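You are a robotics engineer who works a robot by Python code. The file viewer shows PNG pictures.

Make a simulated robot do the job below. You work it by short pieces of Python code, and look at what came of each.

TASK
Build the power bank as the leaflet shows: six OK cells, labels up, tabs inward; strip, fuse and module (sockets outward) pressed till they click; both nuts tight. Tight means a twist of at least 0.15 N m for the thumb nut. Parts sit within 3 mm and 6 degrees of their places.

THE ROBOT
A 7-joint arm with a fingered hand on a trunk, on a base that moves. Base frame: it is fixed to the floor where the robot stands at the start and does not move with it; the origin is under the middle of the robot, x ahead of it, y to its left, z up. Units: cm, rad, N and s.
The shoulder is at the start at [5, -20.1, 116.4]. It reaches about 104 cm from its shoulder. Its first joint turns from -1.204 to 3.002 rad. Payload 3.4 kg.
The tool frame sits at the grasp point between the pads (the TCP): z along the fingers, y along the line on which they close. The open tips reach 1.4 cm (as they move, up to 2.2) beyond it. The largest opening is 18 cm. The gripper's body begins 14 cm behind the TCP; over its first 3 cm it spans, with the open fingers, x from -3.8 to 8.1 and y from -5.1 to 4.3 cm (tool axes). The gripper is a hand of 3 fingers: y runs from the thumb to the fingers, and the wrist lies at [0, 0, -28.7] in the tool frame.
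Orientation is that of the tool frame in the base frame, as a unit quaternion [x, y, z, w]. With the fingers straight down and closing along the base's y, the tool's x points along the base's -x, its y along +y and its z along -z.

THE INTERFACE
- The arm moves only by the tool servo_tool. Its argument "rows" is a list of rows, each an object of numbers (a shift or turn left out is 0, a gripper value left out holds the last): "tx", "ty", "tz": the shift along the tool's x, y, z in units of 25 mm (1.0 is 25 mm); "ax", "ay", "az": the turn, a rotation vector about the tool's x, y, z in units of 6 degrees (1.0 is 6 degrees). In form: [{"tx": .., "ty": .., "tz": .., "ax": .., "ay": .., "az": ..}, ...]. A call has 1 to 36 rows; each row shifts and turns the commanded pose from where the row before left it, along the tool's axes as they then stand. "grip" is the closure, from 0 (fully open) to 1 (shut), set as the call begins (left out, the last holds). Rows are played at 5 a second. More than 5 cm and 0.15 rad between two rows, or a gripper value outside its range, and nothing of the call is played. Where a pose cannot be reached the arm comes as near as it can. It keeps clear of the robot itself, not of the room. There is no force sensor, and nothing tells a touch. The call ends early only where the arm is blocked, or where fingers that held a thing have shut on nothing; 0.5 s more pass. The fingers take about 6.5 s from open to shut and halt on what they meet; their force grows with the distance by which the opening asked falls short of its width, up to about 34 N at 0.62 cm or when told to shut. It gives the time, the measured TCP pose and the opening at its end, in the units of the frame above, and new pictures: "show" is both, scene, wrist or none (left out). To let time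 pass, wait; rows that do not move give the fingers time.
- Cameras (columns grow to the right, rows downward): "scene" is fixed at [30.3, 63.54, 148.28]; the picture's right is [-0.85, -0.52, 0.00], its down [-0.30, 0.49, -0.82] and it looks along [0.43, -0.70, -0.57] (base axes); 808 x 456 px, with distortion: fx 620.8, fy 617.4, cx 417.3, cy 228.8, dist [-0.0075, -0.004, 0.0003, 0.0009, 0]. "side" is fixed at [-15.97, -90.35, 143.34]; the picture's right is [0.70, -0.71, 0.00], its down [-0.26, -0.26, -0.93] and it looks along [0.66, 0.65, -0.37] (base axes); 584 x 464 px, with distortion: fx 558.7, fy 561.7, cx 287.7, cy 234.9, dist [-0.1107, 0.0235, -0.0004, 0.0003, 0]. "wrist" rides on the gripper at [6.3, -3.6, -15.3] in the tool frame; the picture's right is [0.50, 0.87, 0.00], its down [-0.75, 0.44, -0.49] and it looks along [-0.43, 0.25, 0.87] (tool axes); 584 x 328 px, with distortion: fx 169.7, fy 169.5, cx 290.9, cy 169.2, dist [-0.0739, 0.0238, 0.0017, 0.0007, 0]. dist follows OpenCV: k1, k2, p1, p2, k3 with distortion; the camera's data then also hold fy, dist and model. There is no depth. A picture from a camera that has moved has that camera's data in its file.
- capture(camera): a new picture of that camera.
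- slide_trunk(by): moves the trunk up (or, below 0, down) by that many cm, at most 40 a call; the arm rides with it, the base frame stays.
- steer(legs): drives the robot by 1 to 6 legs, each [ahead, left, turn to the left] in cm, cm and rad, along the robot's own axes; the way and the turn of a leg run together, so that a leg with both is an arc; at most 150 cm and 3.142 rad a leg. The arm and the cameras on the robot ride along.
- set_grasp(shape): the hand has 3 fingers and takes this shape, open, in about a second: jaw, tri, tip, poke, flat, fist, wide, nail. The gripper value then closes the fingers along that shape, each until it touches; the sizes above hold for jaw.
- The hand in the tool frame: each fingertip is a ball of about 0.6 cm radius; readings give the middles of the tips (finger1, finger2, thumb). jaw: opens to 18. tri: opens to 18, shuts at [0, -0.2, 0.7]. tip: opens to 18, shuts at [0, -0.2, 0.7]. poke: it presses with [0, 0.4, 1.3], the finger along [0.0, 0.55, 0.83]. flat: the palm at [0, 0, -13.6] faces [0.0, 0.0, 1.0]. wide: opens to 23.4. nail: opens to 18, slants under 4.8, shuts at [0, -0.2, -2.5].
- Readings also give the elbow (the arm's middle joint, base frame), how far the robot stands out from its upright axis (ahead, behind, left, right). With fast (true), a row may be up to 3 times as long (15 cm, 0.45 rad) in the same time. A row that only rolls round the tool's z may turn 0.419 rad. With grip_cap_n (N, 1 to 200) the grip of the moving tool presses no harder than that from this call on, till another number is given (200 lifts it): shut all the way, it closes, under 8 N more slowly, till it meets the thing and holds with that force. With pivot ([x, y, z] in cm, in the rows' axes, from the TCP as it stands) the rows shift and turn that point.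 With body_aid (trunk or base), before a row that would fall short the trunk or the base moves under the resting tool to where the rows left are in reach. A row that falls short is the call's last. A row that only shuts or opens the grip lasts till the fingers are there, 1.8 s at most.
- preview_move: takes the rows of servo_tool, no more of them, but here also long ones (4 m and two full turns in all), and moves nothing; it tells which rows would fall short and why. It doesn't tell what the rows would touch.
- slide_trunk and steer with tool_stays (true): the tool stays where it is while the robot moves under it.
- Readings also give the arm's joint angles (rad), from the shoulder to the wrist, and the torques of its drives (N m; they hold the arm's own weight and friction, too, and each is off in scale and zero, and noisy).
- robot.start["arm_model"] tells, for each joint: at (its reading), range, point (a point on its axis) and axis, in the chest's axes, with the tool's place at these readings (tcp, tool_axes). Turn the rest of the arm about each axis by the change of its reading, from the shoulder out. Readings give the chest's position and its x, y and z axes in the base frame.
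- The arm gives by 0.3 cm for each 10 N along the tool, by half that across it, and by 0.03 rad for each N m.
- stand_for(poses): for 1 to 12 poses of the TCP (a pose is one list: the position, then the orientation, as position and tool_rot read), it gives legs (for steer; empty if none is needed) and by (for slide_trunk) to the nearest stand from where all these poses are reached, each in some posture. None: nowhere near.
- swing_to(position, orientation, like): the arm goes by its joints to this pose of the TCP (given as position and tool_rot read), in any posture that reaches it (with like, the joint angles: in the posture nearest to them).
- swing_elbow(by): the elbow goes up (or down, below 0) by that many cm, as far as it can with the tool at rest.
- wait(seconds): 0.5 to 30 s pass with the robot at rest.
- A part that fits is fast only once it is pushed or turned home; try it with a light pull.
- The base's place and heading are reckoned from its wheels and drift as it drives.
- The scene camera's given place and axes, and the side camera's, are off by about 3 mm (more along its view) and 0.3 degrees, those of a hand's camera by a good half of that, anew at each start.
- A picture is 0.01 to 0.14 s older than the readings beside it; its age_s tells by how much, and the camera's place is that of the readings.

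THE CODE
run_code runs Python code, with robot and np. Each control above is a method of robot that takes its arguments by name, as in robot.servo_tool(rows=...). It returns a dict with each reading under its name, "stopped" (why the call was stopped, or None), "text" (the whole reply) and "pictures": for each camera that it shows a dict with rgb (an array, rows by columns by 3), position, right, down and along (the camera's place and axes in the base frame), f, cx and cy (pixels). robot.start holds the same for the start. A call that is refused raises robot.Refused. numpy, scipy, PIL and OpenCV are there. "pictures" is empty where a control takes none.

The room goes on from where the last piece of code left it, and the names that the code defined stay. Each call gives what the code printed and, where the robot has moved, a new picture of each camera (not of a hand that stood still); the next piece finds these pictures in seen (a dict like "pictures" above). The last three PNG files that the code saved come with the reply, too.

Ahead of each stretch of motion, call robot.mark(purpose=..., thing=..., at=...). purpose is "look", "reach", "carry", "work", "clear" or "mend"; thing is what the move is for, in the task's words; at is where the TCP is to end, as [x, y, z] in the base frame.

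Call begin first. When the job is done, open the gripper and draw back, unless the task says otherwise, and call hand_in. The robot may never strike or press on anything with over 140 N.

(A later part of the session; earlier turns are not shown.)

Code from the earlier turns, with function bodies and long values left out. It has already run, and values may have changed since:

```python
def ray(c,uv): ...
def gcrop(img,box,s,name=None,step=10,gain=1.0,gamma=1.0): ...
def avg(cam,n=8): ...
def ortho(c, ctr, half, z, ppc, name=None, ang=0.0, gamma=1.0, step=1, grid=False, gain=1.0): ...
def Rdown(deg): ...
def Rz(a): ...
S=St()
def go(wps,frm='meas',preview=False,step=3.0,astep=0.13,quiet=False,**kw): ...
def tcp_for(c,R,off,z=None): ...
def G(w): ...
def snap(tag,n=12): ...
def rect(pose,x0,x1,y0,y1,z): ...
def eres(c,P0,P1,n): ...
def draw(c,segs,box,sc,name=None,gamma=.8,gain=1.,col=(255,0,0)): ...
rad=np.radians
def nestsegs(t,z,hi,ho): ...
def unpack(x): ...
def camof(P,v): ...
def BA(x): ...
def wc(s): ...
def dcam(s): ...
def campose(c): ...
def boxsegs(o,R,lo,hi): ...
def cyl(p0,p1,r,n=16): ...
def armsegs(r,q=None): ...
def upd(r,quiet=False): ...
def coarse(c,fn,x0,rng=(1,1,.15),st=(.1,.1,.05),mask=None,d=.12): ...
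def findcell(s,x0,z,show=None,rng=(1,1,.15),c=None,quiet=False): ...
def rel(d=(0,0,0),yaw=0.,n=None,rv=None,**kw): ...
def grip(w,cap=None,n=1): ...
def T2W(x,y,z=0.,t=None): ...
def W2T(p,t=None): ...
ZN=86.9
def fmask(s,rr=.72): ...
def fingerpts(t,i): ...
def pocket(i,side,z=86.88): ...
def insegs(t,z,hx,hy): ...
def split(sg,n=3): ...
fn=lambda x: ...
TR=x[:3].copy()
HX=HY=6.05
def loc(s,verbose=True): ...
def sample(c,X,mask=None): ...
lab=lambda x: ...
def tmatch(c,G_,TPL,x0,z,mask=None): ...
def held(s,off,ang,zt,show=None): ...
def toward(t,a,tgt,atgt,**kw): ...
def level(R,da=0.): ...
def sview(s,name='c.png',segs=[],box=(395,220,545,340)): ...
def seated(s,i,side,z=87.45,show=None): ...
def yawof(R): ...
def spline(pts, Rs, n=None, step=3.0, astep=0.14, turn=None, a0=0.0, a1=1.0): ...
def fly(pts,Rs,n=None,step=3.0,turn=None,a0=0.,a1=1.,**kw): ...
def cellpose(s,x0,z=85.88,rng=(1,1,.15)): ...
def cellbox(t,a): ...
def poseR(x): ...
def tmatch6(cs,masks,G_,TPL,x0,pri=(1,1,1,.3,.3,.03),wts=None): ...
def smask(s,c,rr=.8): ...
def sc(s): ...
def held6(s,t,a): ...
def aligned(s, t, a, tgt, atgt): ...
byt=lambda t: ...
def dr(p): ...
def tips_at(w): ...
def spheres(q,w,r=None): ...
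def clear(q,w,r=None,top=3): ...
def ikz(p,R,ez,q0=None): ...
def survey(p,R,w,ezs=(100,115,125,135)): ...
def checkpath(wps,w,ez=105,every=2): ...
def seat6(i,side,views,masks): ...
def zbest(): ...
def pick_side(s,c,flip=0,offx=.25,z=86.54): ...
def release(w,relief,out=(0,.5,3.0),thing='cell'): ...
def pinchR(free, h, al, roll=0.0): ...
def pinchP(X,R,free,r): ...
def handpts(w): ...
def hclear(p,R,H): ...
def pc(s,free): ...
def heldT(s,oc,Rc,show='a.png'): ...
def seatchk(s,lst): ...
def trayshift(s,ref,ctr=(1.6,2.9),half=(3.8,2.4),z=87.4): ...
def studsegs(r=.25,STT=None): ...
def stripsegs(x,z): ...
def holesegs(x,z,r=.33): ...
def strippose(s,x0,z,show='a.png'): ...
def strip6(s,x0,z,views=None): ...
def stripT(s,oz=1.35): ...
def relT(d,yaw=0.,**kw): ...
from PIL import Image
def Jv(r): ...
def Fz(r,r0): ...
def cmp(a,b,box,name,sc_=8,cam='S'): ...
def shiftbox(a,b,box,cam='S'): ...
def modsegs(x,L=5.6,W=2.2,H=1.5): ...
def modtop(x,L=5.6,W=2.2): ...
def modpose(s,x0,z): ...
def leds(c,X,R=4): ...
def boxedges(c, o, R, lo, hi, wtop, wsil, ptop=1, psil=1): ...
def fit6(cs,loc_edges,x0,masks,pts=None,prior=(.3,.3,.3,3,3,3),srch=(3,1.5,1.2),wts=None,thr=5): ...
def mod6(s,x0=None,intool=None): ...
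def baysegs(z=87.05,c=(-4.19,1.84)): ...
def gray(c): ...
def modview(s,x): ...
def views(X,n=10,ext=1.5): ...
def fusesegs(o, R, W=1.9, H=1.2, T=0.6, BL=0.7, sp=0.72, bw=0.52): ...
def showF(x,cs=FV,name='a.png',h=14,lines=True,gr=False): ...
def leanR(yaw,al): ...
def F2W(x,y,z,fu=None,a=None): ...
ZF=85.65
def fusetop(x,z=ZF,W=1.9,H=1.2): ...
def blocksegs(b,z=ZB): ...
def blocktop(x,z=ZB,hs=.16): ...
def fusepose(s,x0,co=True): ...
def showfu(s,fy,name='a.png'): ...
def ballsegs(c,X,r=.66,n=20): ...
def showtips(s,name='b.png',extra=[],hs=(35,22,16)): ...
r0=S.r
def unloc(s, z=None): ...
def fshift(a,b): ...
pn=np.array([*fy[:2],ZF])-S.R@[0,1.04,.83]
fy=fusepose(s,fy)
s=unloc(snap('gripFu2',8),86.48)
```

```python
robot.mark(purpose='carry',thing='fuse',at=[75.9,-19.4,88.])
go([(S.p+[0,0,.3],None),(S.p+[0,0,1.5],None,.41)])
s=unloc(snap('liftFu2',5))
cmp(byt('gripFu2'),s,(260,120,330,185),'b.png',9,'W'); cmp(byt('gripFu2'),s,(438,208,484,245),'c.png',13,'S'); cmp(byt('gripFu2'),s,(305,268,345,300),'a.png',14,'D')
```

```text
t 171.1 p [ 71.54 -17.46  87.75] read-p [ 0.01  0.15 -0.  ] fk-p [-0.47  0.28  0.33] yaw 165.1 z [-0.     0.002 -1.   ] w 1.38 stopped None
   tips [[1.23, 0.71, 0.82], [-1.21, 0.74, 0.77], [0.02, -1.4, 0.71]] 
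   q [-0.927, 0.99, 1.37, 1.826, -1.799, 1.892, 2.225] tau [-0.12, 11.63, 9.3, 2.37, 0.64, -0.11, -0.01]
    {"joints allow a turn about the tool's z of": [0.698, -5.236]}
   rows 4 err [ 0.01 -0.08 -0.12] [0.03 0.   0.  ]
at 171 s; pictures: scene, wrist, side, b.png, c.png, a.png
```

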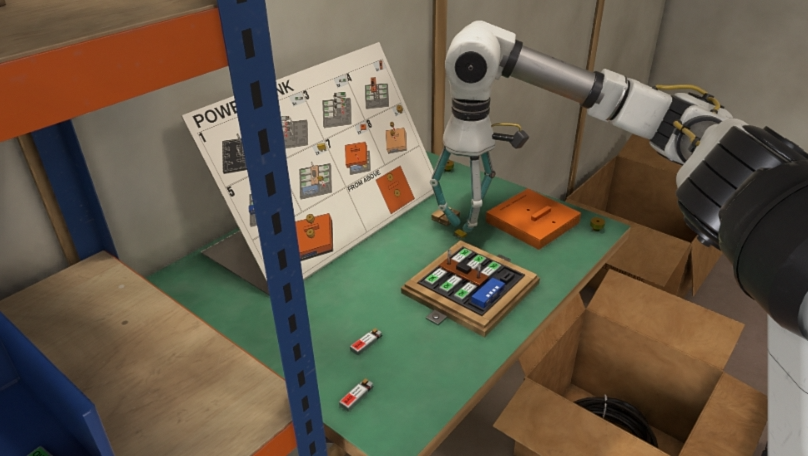

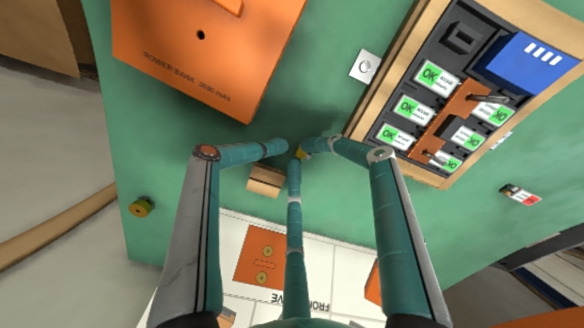

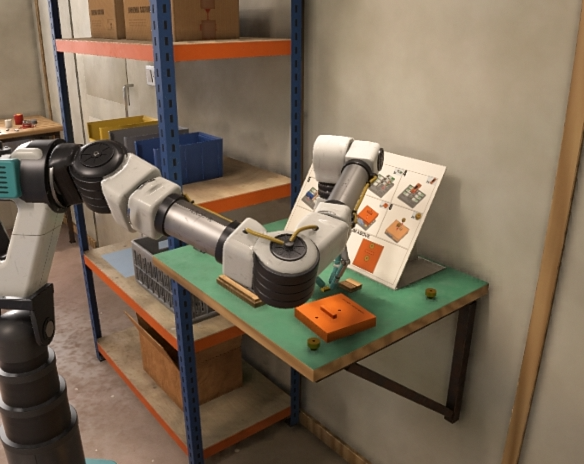

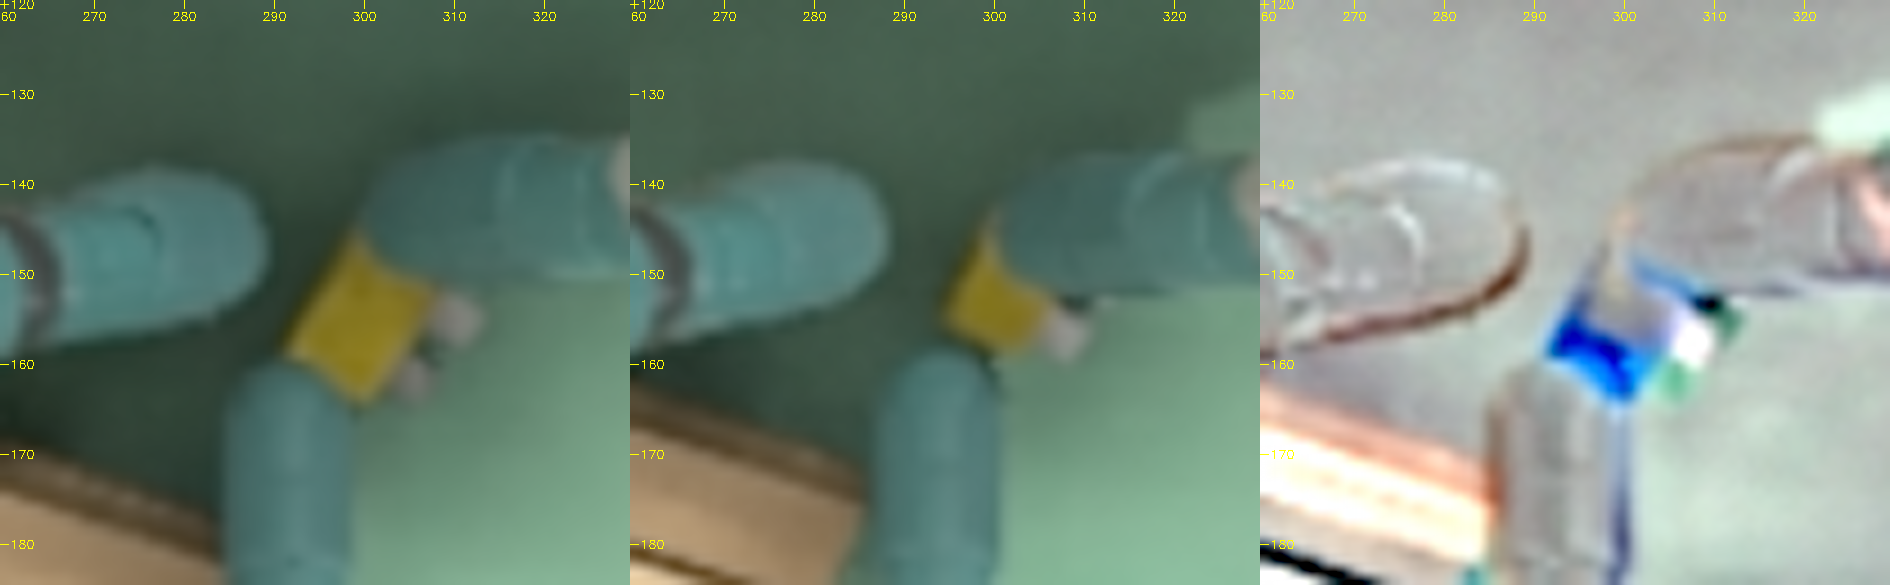

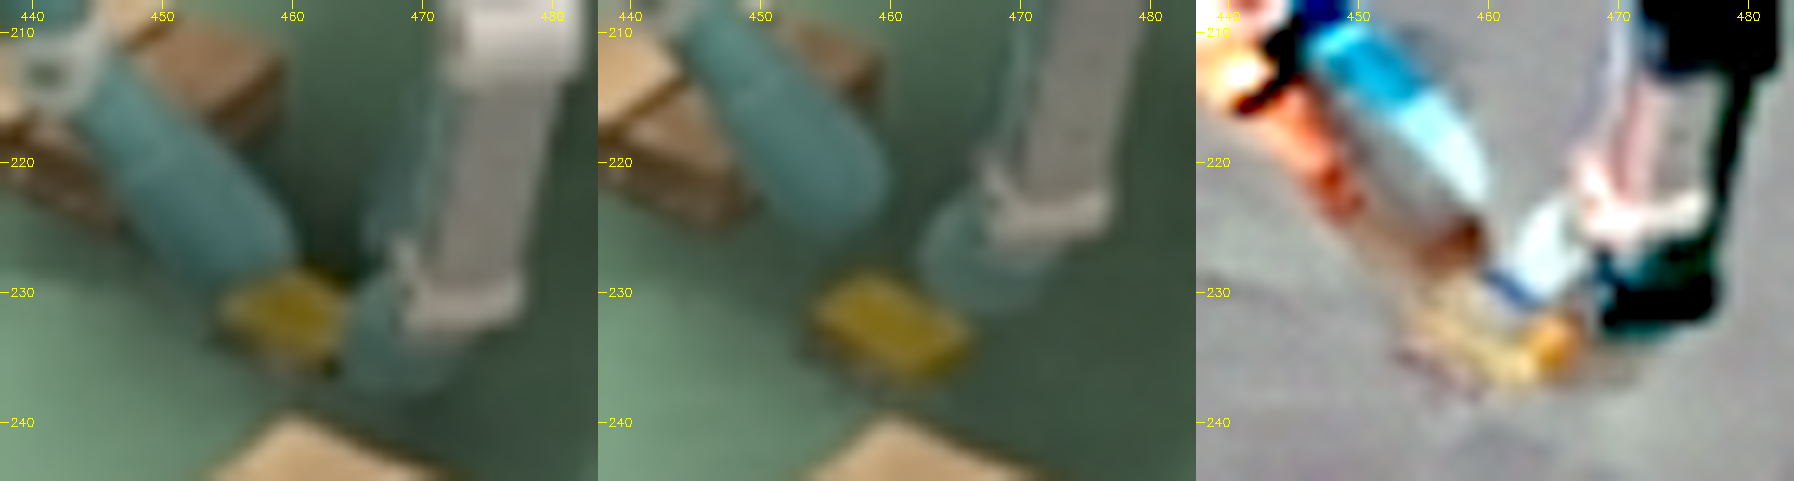

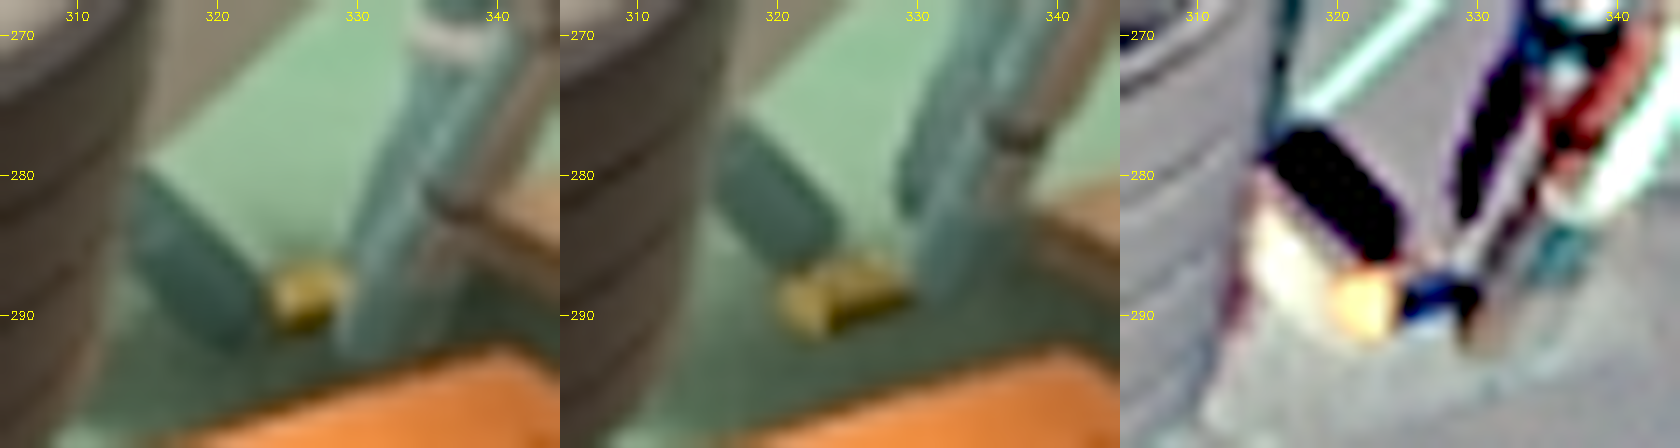

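```python
robot.mark(purpose='mend',thing='fuse',at=[71.5,-17.4,90.5])
rel((0,0,2.8),n=2)
upd(robot.set_grasp(shape='nail'))
robot.mark(purpose='reach',thing='fuse',at=[71.5,-17.4,84.])
for i in range(3):
    r=grip(3.9)
    if r['grip_width']<4.3: break
s=unloc(snap('nailHover'))
s['S']=avg('scene',8); s['D']=avg('side',8)
_=showtips(s,'a.png',hs=(55,45,35))
```

```text
t 172.0 p [ 71.64 -17.26  90.39] read-p [-0.04 -0.    0.21] fk-p [-0.49  0.16  0.45] yaw 165.1 z [-0.003  0.005 -1.   ] w 1.43 stopped None
   tips [[1.23, 0.71, 0.82], [-1.15, 0.7, 0.71], [0.02, -1.4, 0.71]] 
   q [-0.92, 1.016, 1.428, 1.82, -1.778, 1.955, 2.232] tau [0.34, 11.57, 9.45, 1.99, 0.66, -0.04, 0.02]
    {"joints allow a turn about the tool's z of": [0.698, -5.236]}
   rows 2 err [ 0.1   0.2  -0.16] [ 0.15  0.15 -0.01]
t 172.9 p [ 71.67 -17.26  90.39] read-p [-0.05 -0.    0.21] fk-p [-0.47  0.13  0.45] yaw 165.1 z [-0.003  0.004 -1.   ] w 17.5 stopped None
   tips [[8.13, 4.83, 0.65], [-7.86, 4.56, 0.81], [0.0, -9.06, 0.85]] 
   q [-0.922, 1.018, 1.428, 1.82, -1.78, 1.955, 2.232] tau [-0.09, 11.05, 9.39, 2.09, 0.64, -0.1, 0.01]
t 175.5 p [ 71.67 -17.26  90.39] read-p [-0.05 -0.    0.2 ] fk-p [-0.47  0.13  0.44] yaw 165.1 z [-0.003  0.004 -1.   ] w 3.83 stopped None
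   tips [[2.23, 1.27, -2.49], [-2.25, 1.35, -2.37], [-0.03, -2.5, -2.45]] 
   q [-0.922, 1.018, 1.428, 1.82, -1.78, 1.955, 2.232] tau [0.06, 11.4, 9.04, 2.4, 0.65, -0.1, 0.0]
    {"joints allow a turn about the tool's z of": [0.698, -5.236]}
at 176 s; pictures: scene, wrist, side, a.png
```

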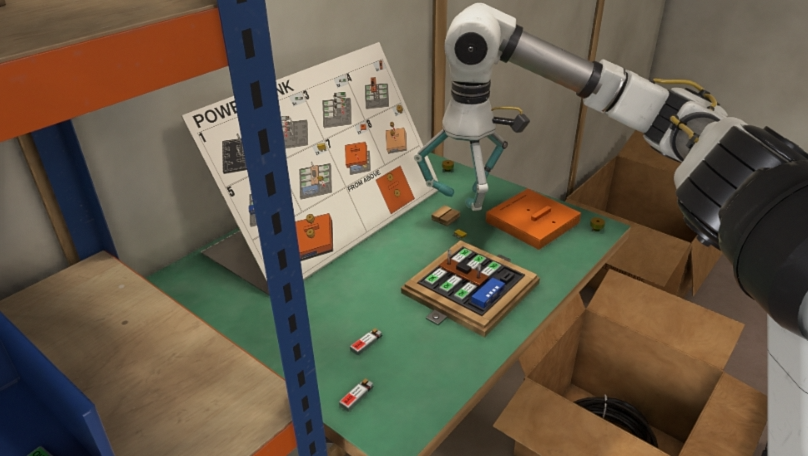

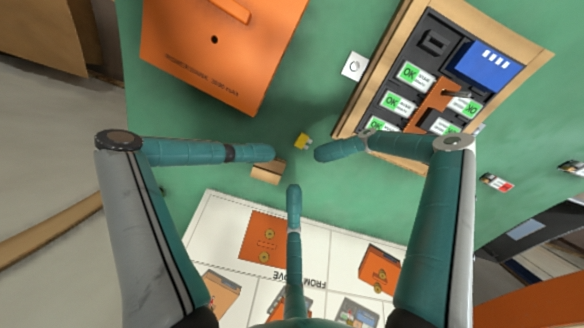

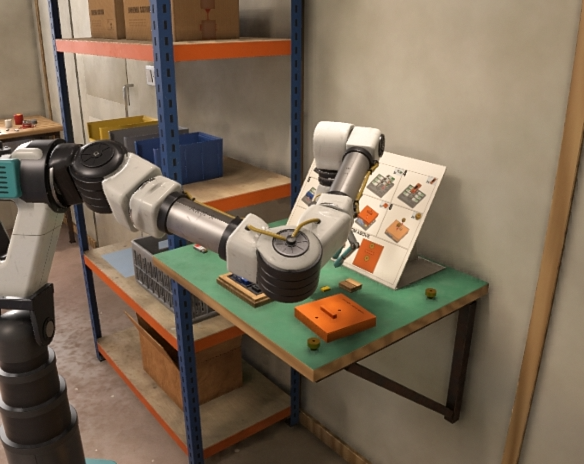

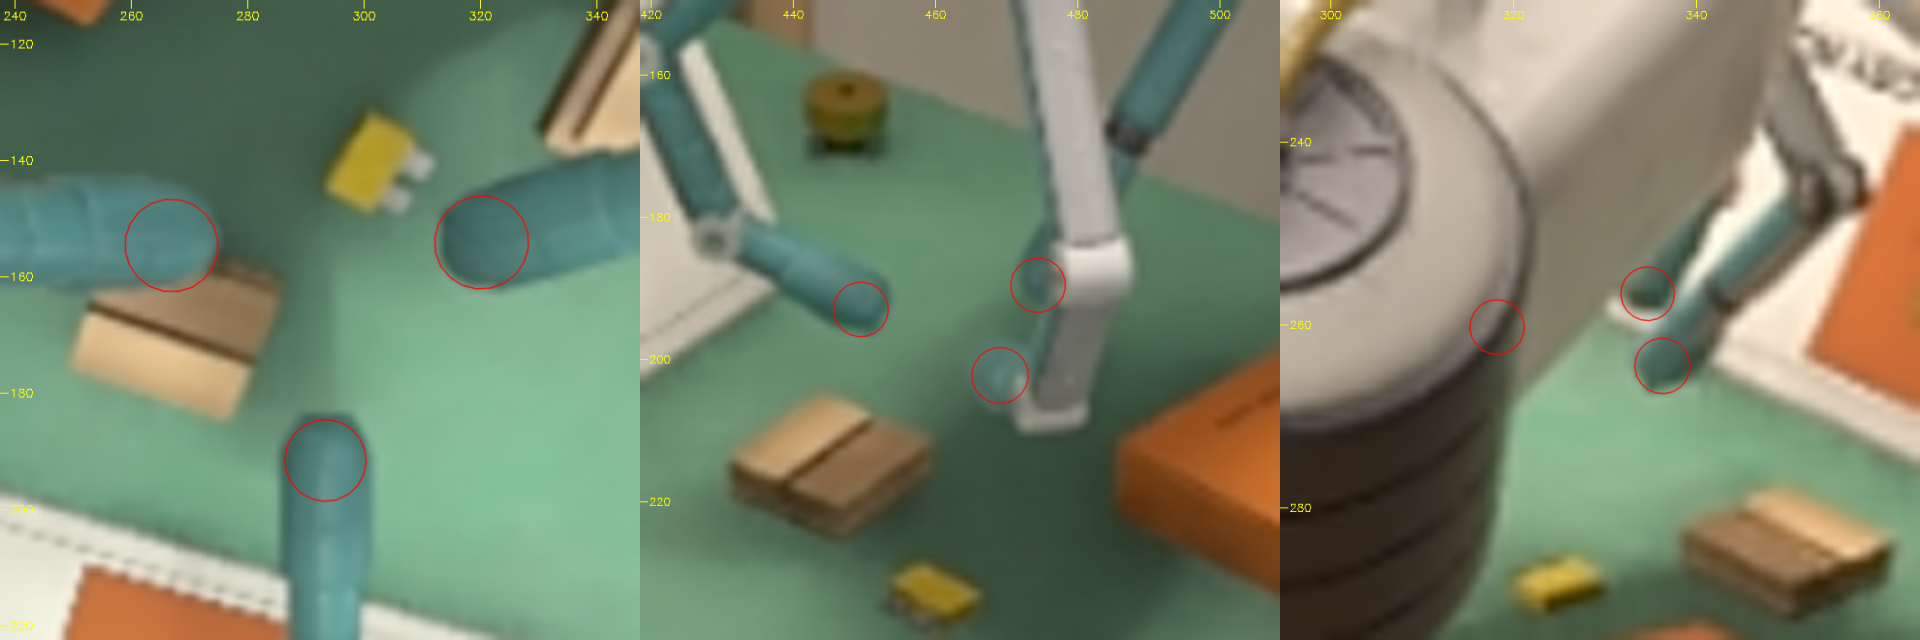

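```python
gcrop(s['S']['rgb'],(405,125,525,215),11,'a.png',gamma=.8)
gcrop(s['W']['rgb'],(80,110,490,300),4,'b.png',step=20,gamma=.8)
gcrop(s['D']['rgb'],(315,225,375,275),16,'c.png',gamma=.8)
```

```text
at 176 s; pictures: a.png, b.png, c.png
```

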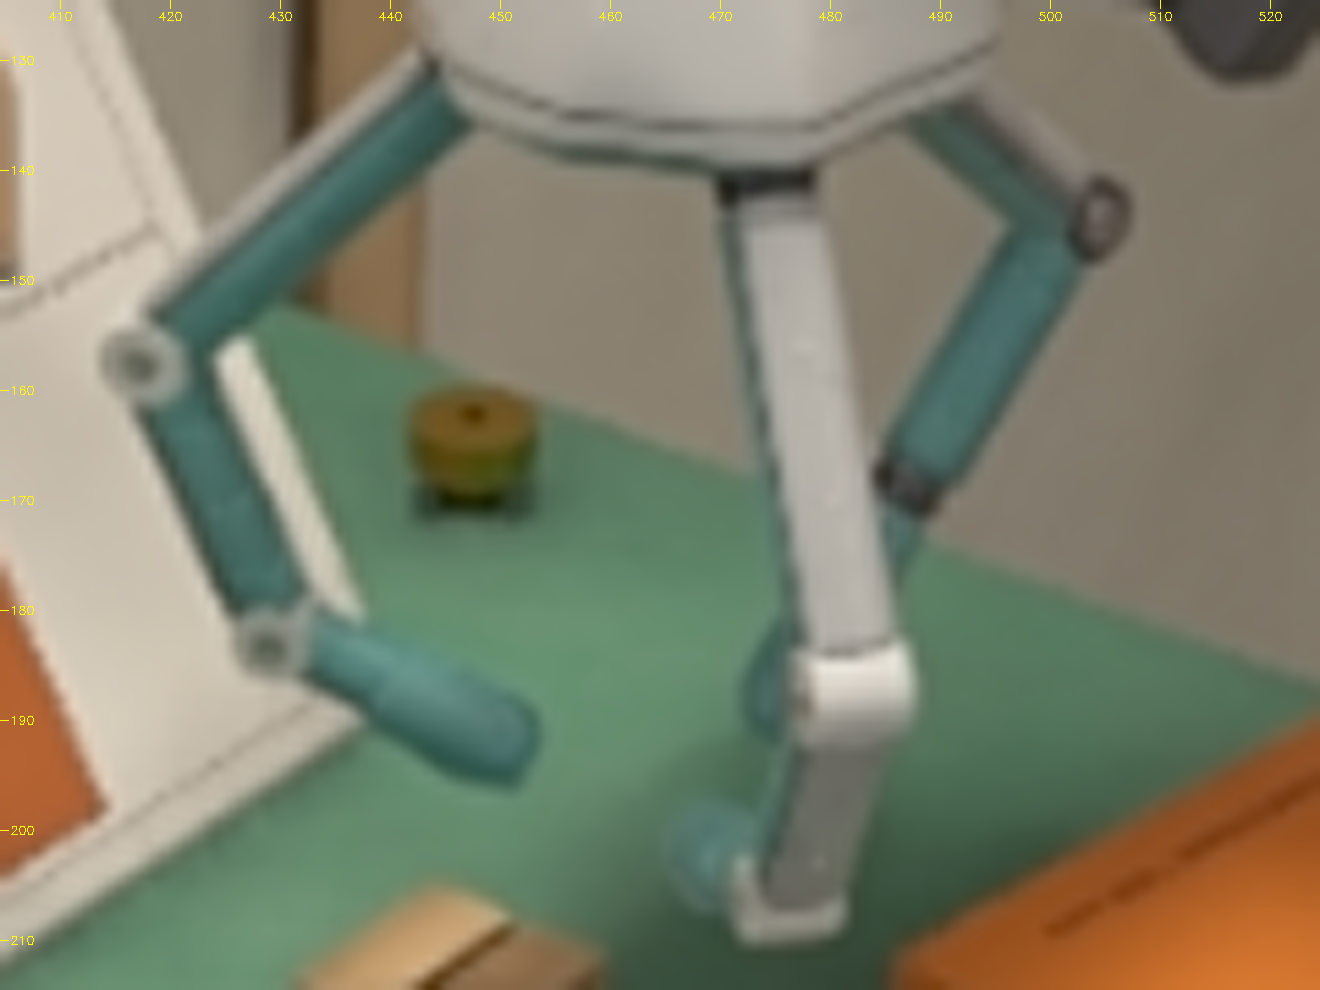

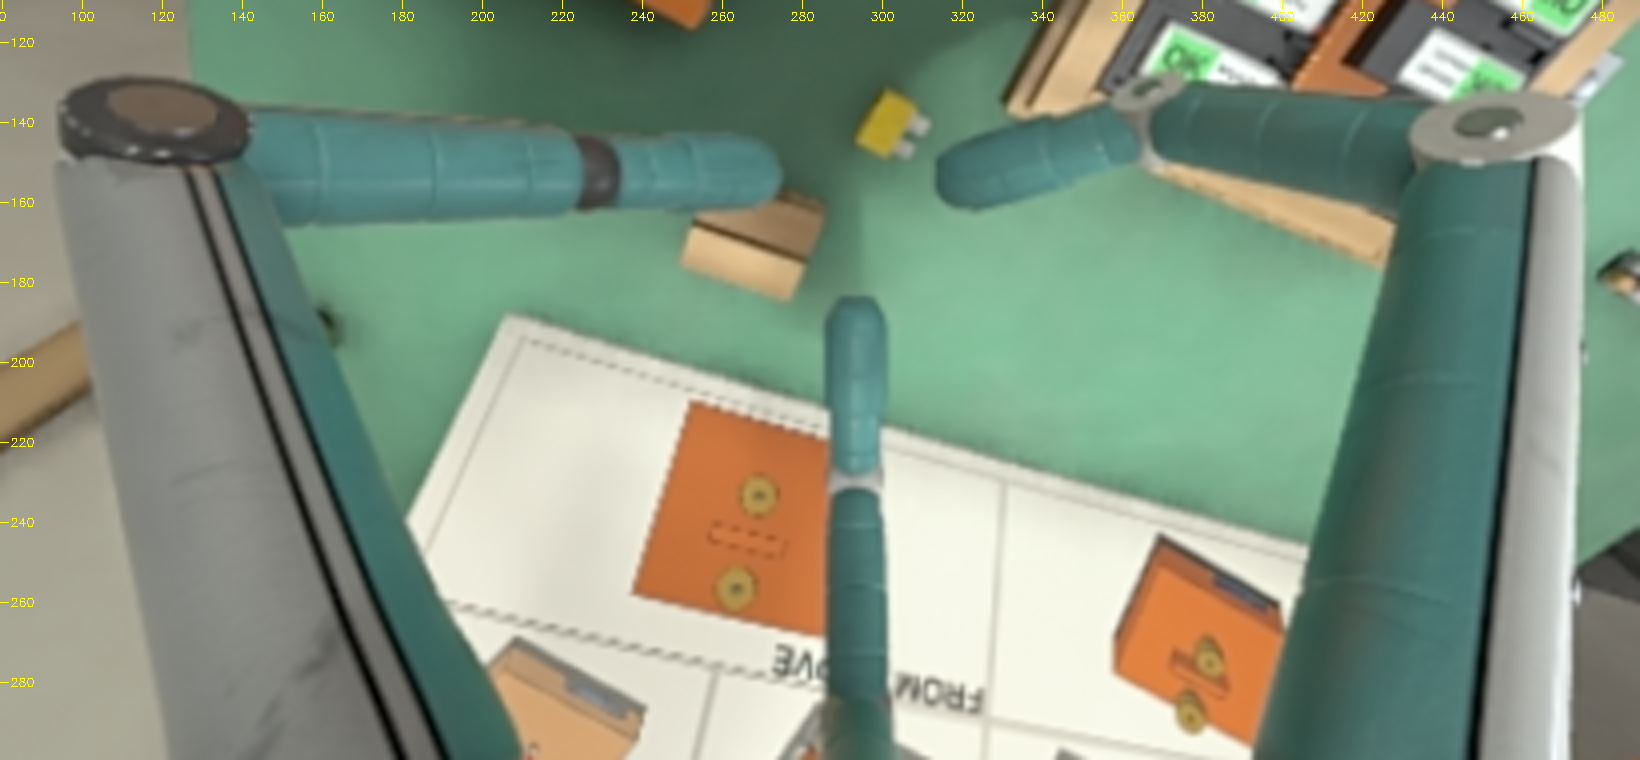

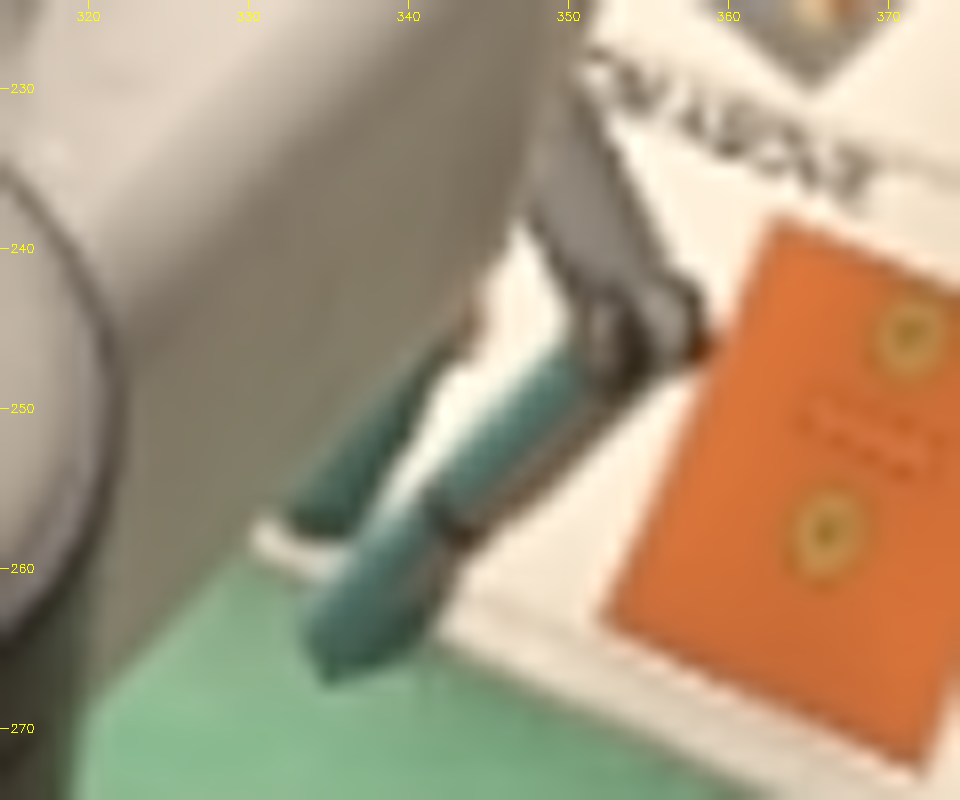

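```python
def onplane(c,uv,o,n): d=ray(c,np.array(uv,float)); return c['position']+d*((o-c['position'])@n)/(d@n)
d2=s['R']@[-.866,.5,0]; n2=np.cross([0,0,1],d2); n2*=np.sign(n2@(sc(s)['position']-s['p']))
for nm,uv,off in(('tip',(449.3,191.6),0),('dip',(429,183.3),.65),('pip',(417.3,157.7),.75)):
    X=onplane(sc(s),uv,s['p']+n2*off,n2); t=s['R'].T@(X-n2*off-s['p']); print(nm,np.hypot(*t[:2]).round(2),t[2].round(2))
fingerpts_jaw=fingerpts if 'fingerpts_jaw' not in globals() else fingerpts_jaw
s=loc(s)
ortho(wc(s),(71.5,-17.4),7,85.65,60,'a.png',grid=True,gamma=.8)
ortho(wc(s),(71.5,-17.4),7,87.4,60,'b.png',grid=True,gamma=.8)
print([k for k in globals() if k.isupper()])
print(HX,HY,ZN)
for zz,h in((86.9,7.5),(86.35,7.8)):
    pass
sg=rect(TR,-7.5,7.5,-7.5,7.5,86.9)+boxsegs(T2W(0,0,0),Rz(TR[2]),[-7.9,-7.9,85.15],[7.9,7.9,86.35])
Image.fromarray(np.hstack([draw(wc(s),sg,(310,90,390,160),10),draw(sc(s),sg,(395,230,475,300),10)])).save('c.png')
```

```text
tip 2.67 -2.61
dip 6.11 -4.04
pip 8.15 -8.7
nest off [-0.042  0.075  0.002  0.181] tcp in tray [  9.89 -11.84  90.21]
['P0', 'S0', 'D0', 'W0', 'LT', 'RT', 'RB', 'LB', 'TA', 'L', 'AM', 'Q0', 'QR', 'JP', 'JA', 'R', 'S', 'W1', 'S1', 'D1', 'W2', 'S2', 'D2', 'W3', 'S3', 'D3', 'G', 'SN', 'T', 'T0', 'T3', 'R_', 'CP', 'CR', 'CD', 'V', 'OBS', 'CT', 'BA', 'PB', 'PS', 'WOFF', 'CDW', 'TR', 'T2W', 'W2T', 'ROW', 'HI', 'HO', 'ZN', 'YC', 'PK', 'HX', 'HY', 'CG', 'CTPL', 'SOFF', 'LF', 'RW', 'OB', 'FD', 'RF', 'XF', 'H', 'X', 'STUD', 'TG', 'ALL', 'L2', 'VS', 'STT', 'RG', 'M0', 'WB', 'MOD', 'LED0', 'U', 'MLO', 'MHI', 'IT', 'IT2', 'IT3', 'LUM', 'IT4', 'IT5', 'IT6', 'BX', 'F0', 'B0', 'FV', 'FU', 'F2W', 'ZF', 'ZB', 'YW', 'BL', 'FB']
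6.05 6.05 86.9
at 176 s; pictures: a.png, b.png, c.png
```

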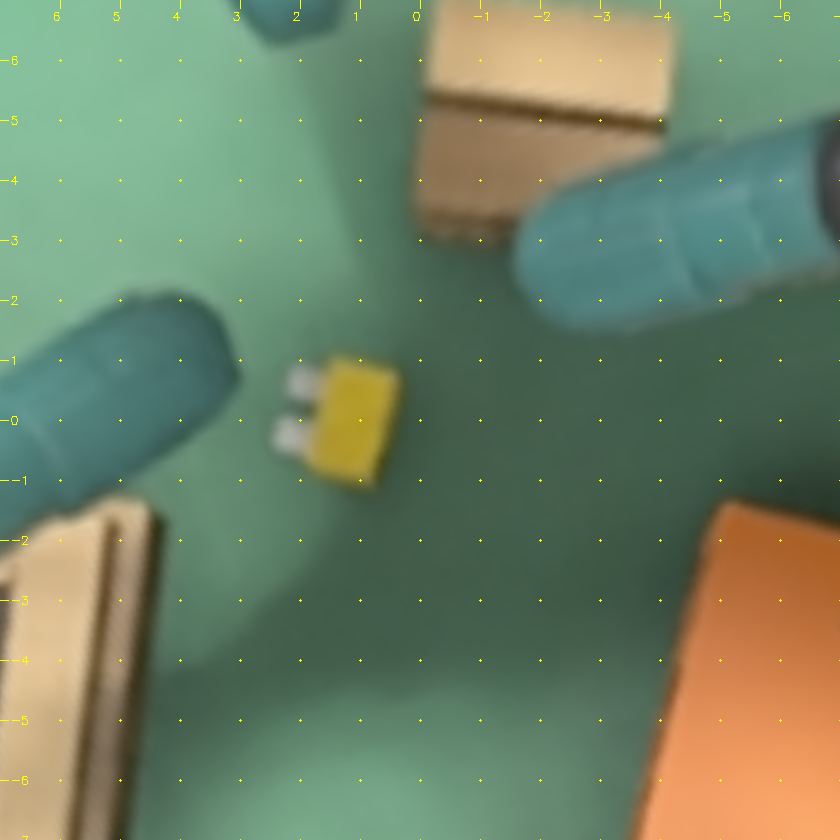

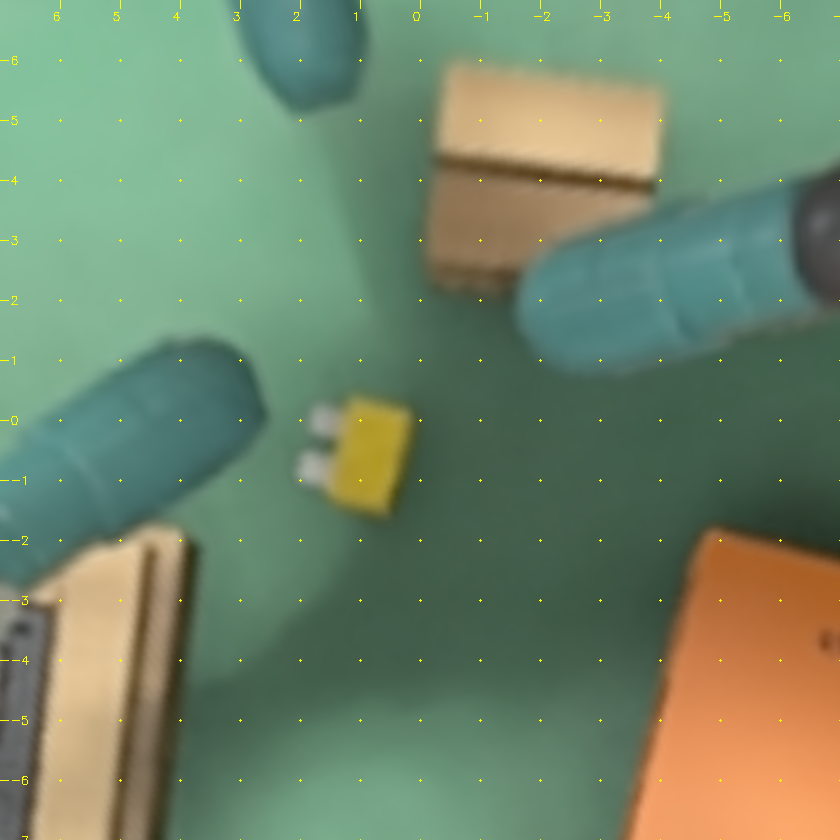

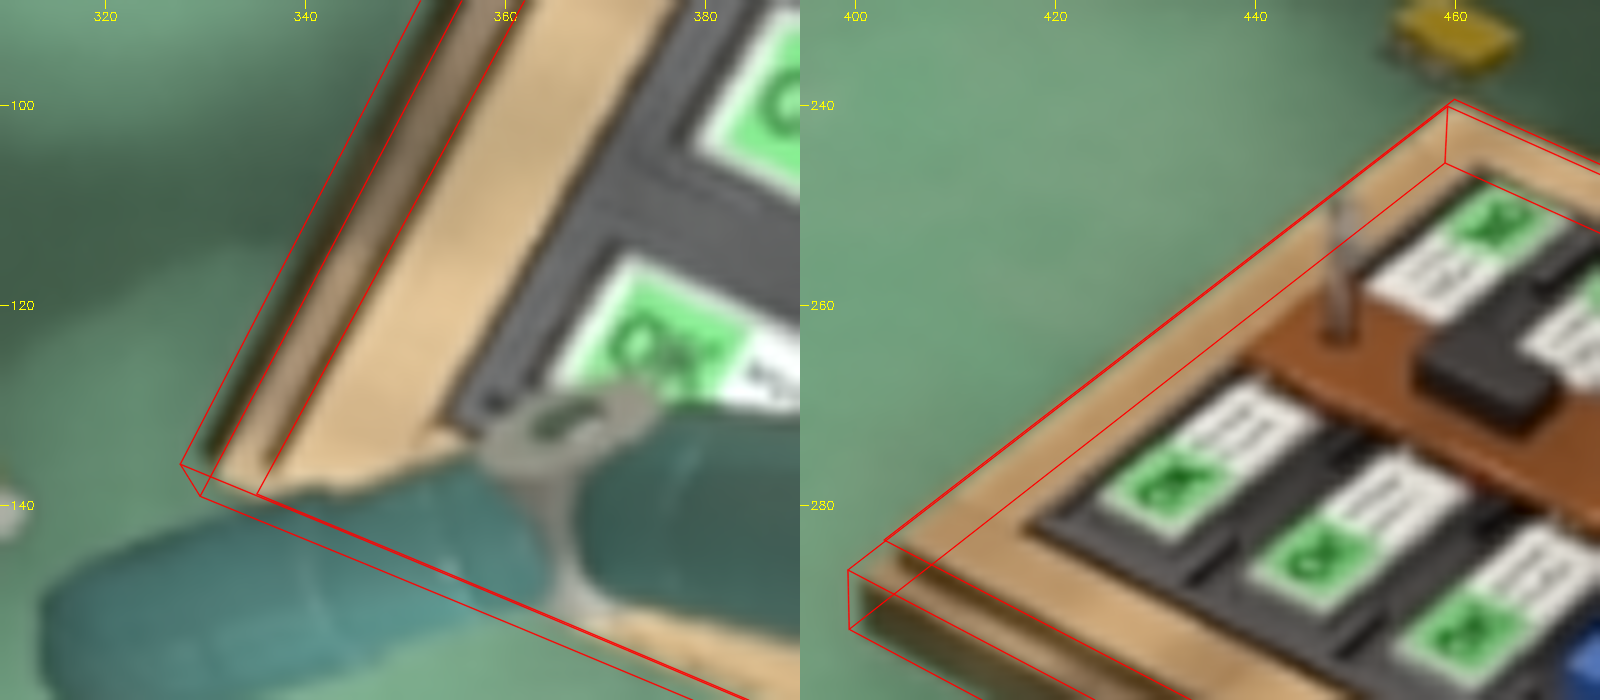

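```python
def fingerpts(t,i):
    if t[2]>-1: return fingerpts_jaw(t,i)
    b=3.3*np.array([[.866,.5,0],[-.866,.5,0],[0,-1,0]][i]); d=b/3.3; r=t@d; lat=np.array([t[0],t[1],0])-r*d
    K=[t,d*(r+3.45)+[0,0,t[2]-1.45]+lat*.8,d*(8.1+(r-2.6)*.4)+[0,0,-8.6]+lat*.45,b+[0,0,-13.5]]
    return np.concatenate([np.linspace(K[i],K[i+1],12) for i in range(3)])
s=unloc(s,90.45); fy=fusepose(s,[71.5,-16.3,rad(-13)])
Rn=Rdown(171.); pn=tcp_for(fy[:2],Rn,(.15,1.02),83.95)
robot.mark(purpose='reach',thing='fuse',at=[float(v) for v in pn-[0,0,.5]])
go([(pn+[0,0,3],Rn),(pn+[0,0,1],None),(pn,None,.6)],grip=G(3.4))
r0=S.r; z0=zbest()
s=unloc(snap('nailAt'),zbest()); fy=fusepose(s,fy); showfu(s,fy); _=showtips(s,'b.png',hs=(75,35,25))
```

```text
n [[6, 3, 6, 4]] med 0.02
fuse [ 71.55 -16.12] -15.6 in tool [0.39 1.05 4.81] 
 tips in fuse frame [[-1.82, 0.18, 7.3], [2.66, 0.31, 7.17], [0.49, -3.57, 7.24]]
t 176.9 p [ 71.34 -17.27  84.25] read-p [-0.05 -0.04 -0.02] fk-p [-0.35  0.1   0.29] yaw 171.0 z [ 0.002 -0.006 -1.   ] w 3.38 stopped None
   tips [[2.02, 1.08, -2.47], [-1.93, 1.17, -2.57], [-0.05, -2.33, -2.53]] 
   q [-0.922, 0.962, 1.288, 1.834, -1.838, 1.817, 2.122] tau [-0.18, 10.32, 9.12, 3.0, 0.57, -0.2, -0.06]
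    {"joints allow a turn about the tool's z of": [0.873, -5.061]}
   rows 5 err [-0.2  -0.11  0.3 ] [-0.32 -0.09 -0.01]
n [[8, 5, 7, 4]] med 0.1
fuse [ 71.55 -16.18] -10.8 in tool [-0.04  1.1  -1.42] 
 tips in fuse frame [[-2.07, -0.08, 1.05], [1.88, 0.14, 1.16], [0.11, -3.42, 1.13]]
at 177 s; pictures: scene, wrist, side, a.png, b.png
```

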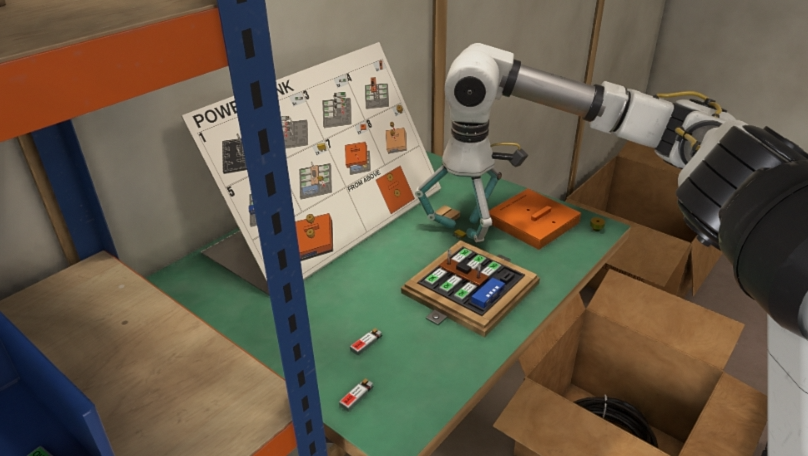

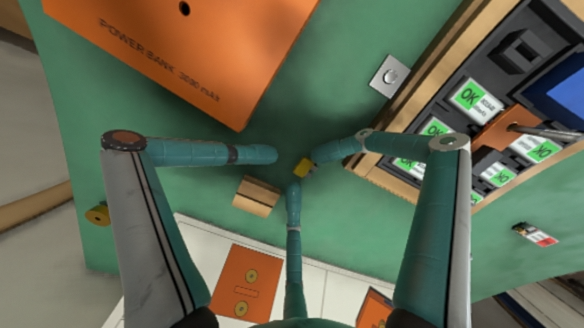

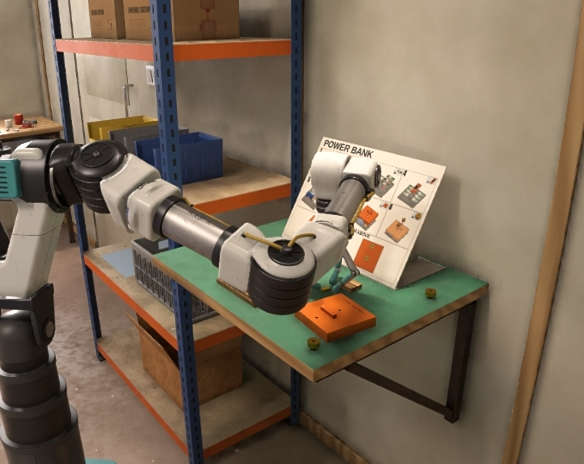

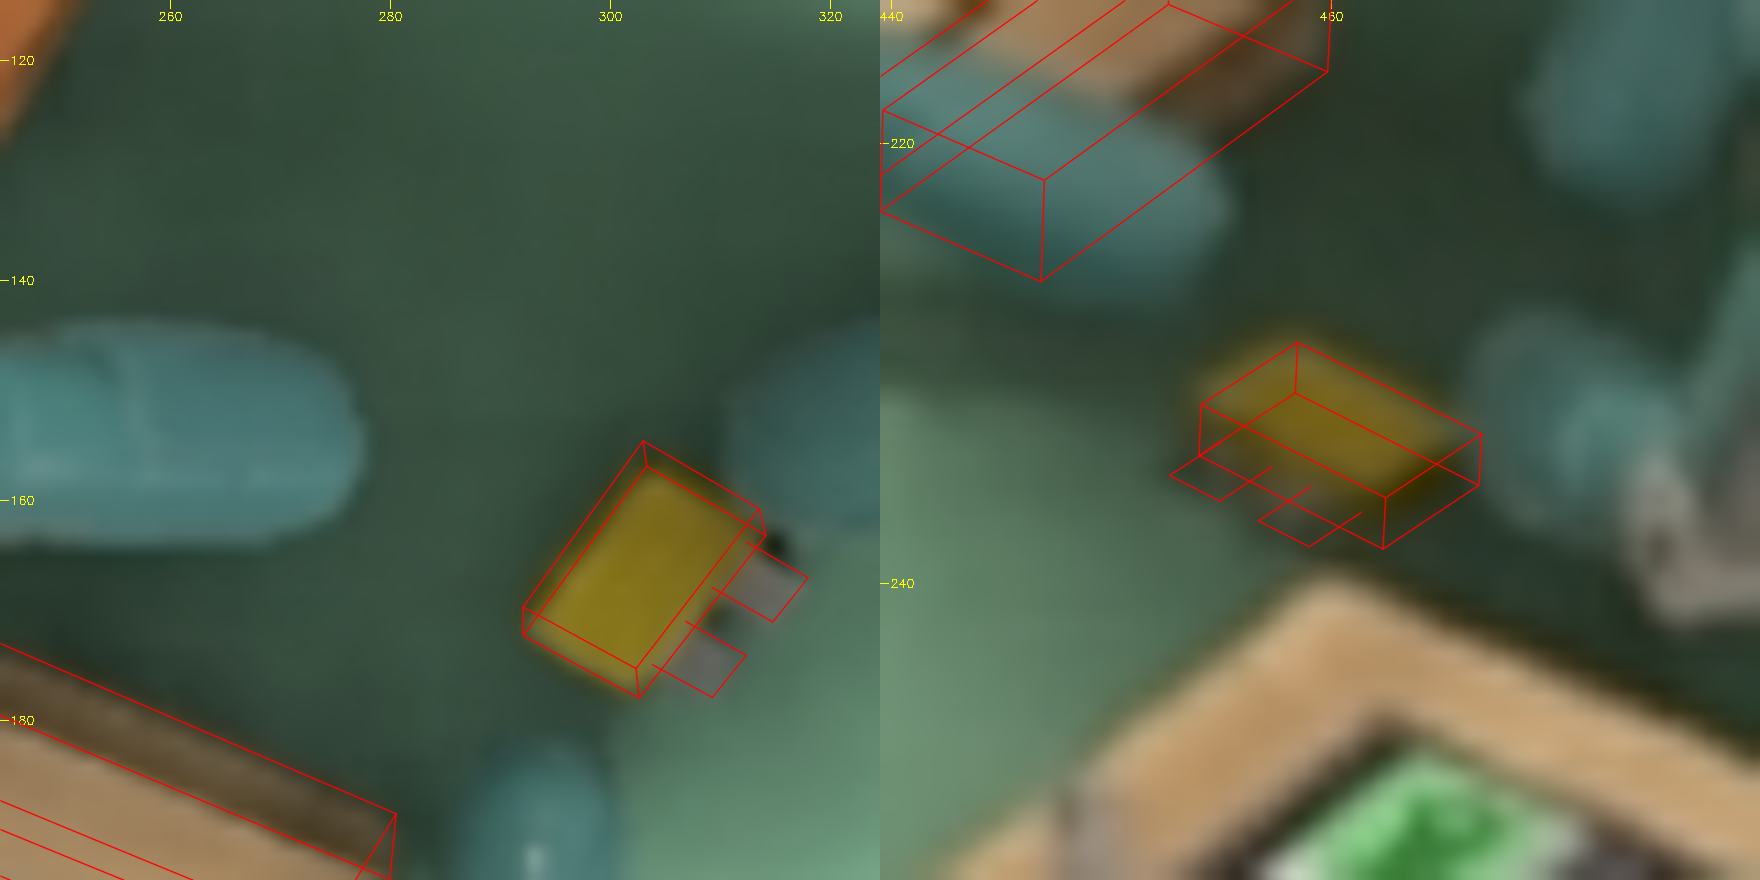

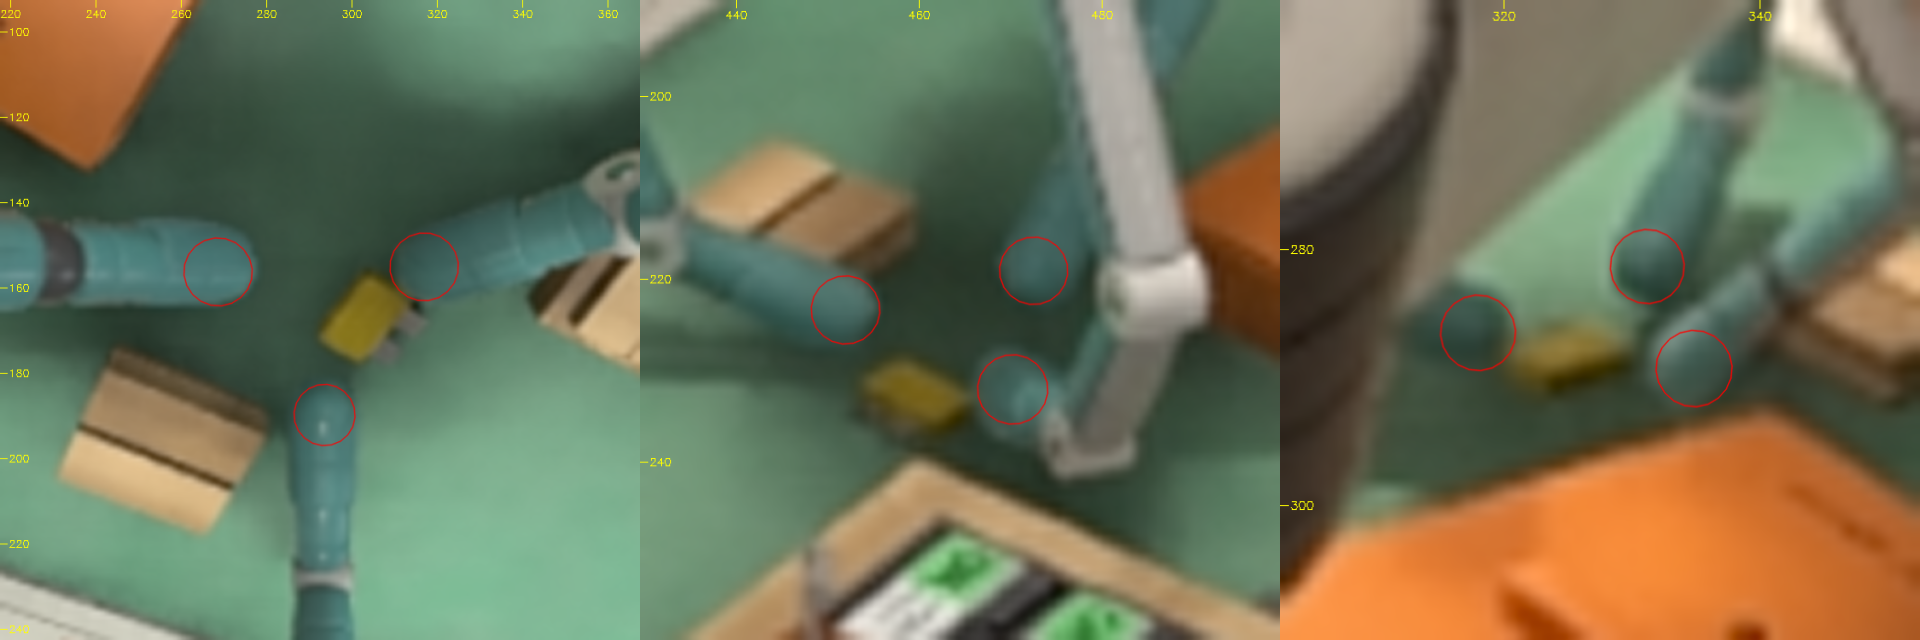

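```python
d=S.R@[-.08,.1,0]; d[2]=0
go([(S.p+d+[0,0,-.4],None),(S.p+d+[0,0,-1.0],None,.31)]); print('Fz',Fz(S.r,r0),'dz',zbest()-z0)
s=unloc(snap('nailAt2'),zbest()); fy=fusepose(s,fy); showfu(s,fy); _=showtips(s,'b.png',hs=(75,35,25))
```

```text
t 177.7 p [ 71.57 -17.18  83.14] read-p [-0.05  0.05  0.05] fk-p [-0.47  0.19  0.43] yaw 170.8 z [ 0.001 -0.006 -1.   ] w 3.43 stopped None
   tips [[2.02, 1.08, -2.47], [-1.93, 1.17, -2.57], [-0.05, -2.33, -2.53]] 
   q [-0.939, 0.965, 1.267, 1.829, -1.836, 1.782, 2.126] tau [-0.08, 10.76, 8.1, 2.41, 0.69, -0.34, -0.04]
    {"joints allow a turn about the tool's z of": [0.873, -5.061]}
   rows 3 err [ 0.14 -0.01 -0.11] [-0.05  0.04 -0.22]
Fz 1.4232019683002035 dz -1.0736272316898408
n [[8, 5, 8, 5]] med 0.09
fuse [ 71.62 -16.22] -13.8 in tool [ 0.11  0.95 -2.49] 
 tips in fuse frame [[-1.92, -0.02, -0.03], [2.01, 0.39, 0.08], [0.42, -3.25, 0.06]]
at 178 s; pictures: scene, wrist, side, a.png, b.png
```

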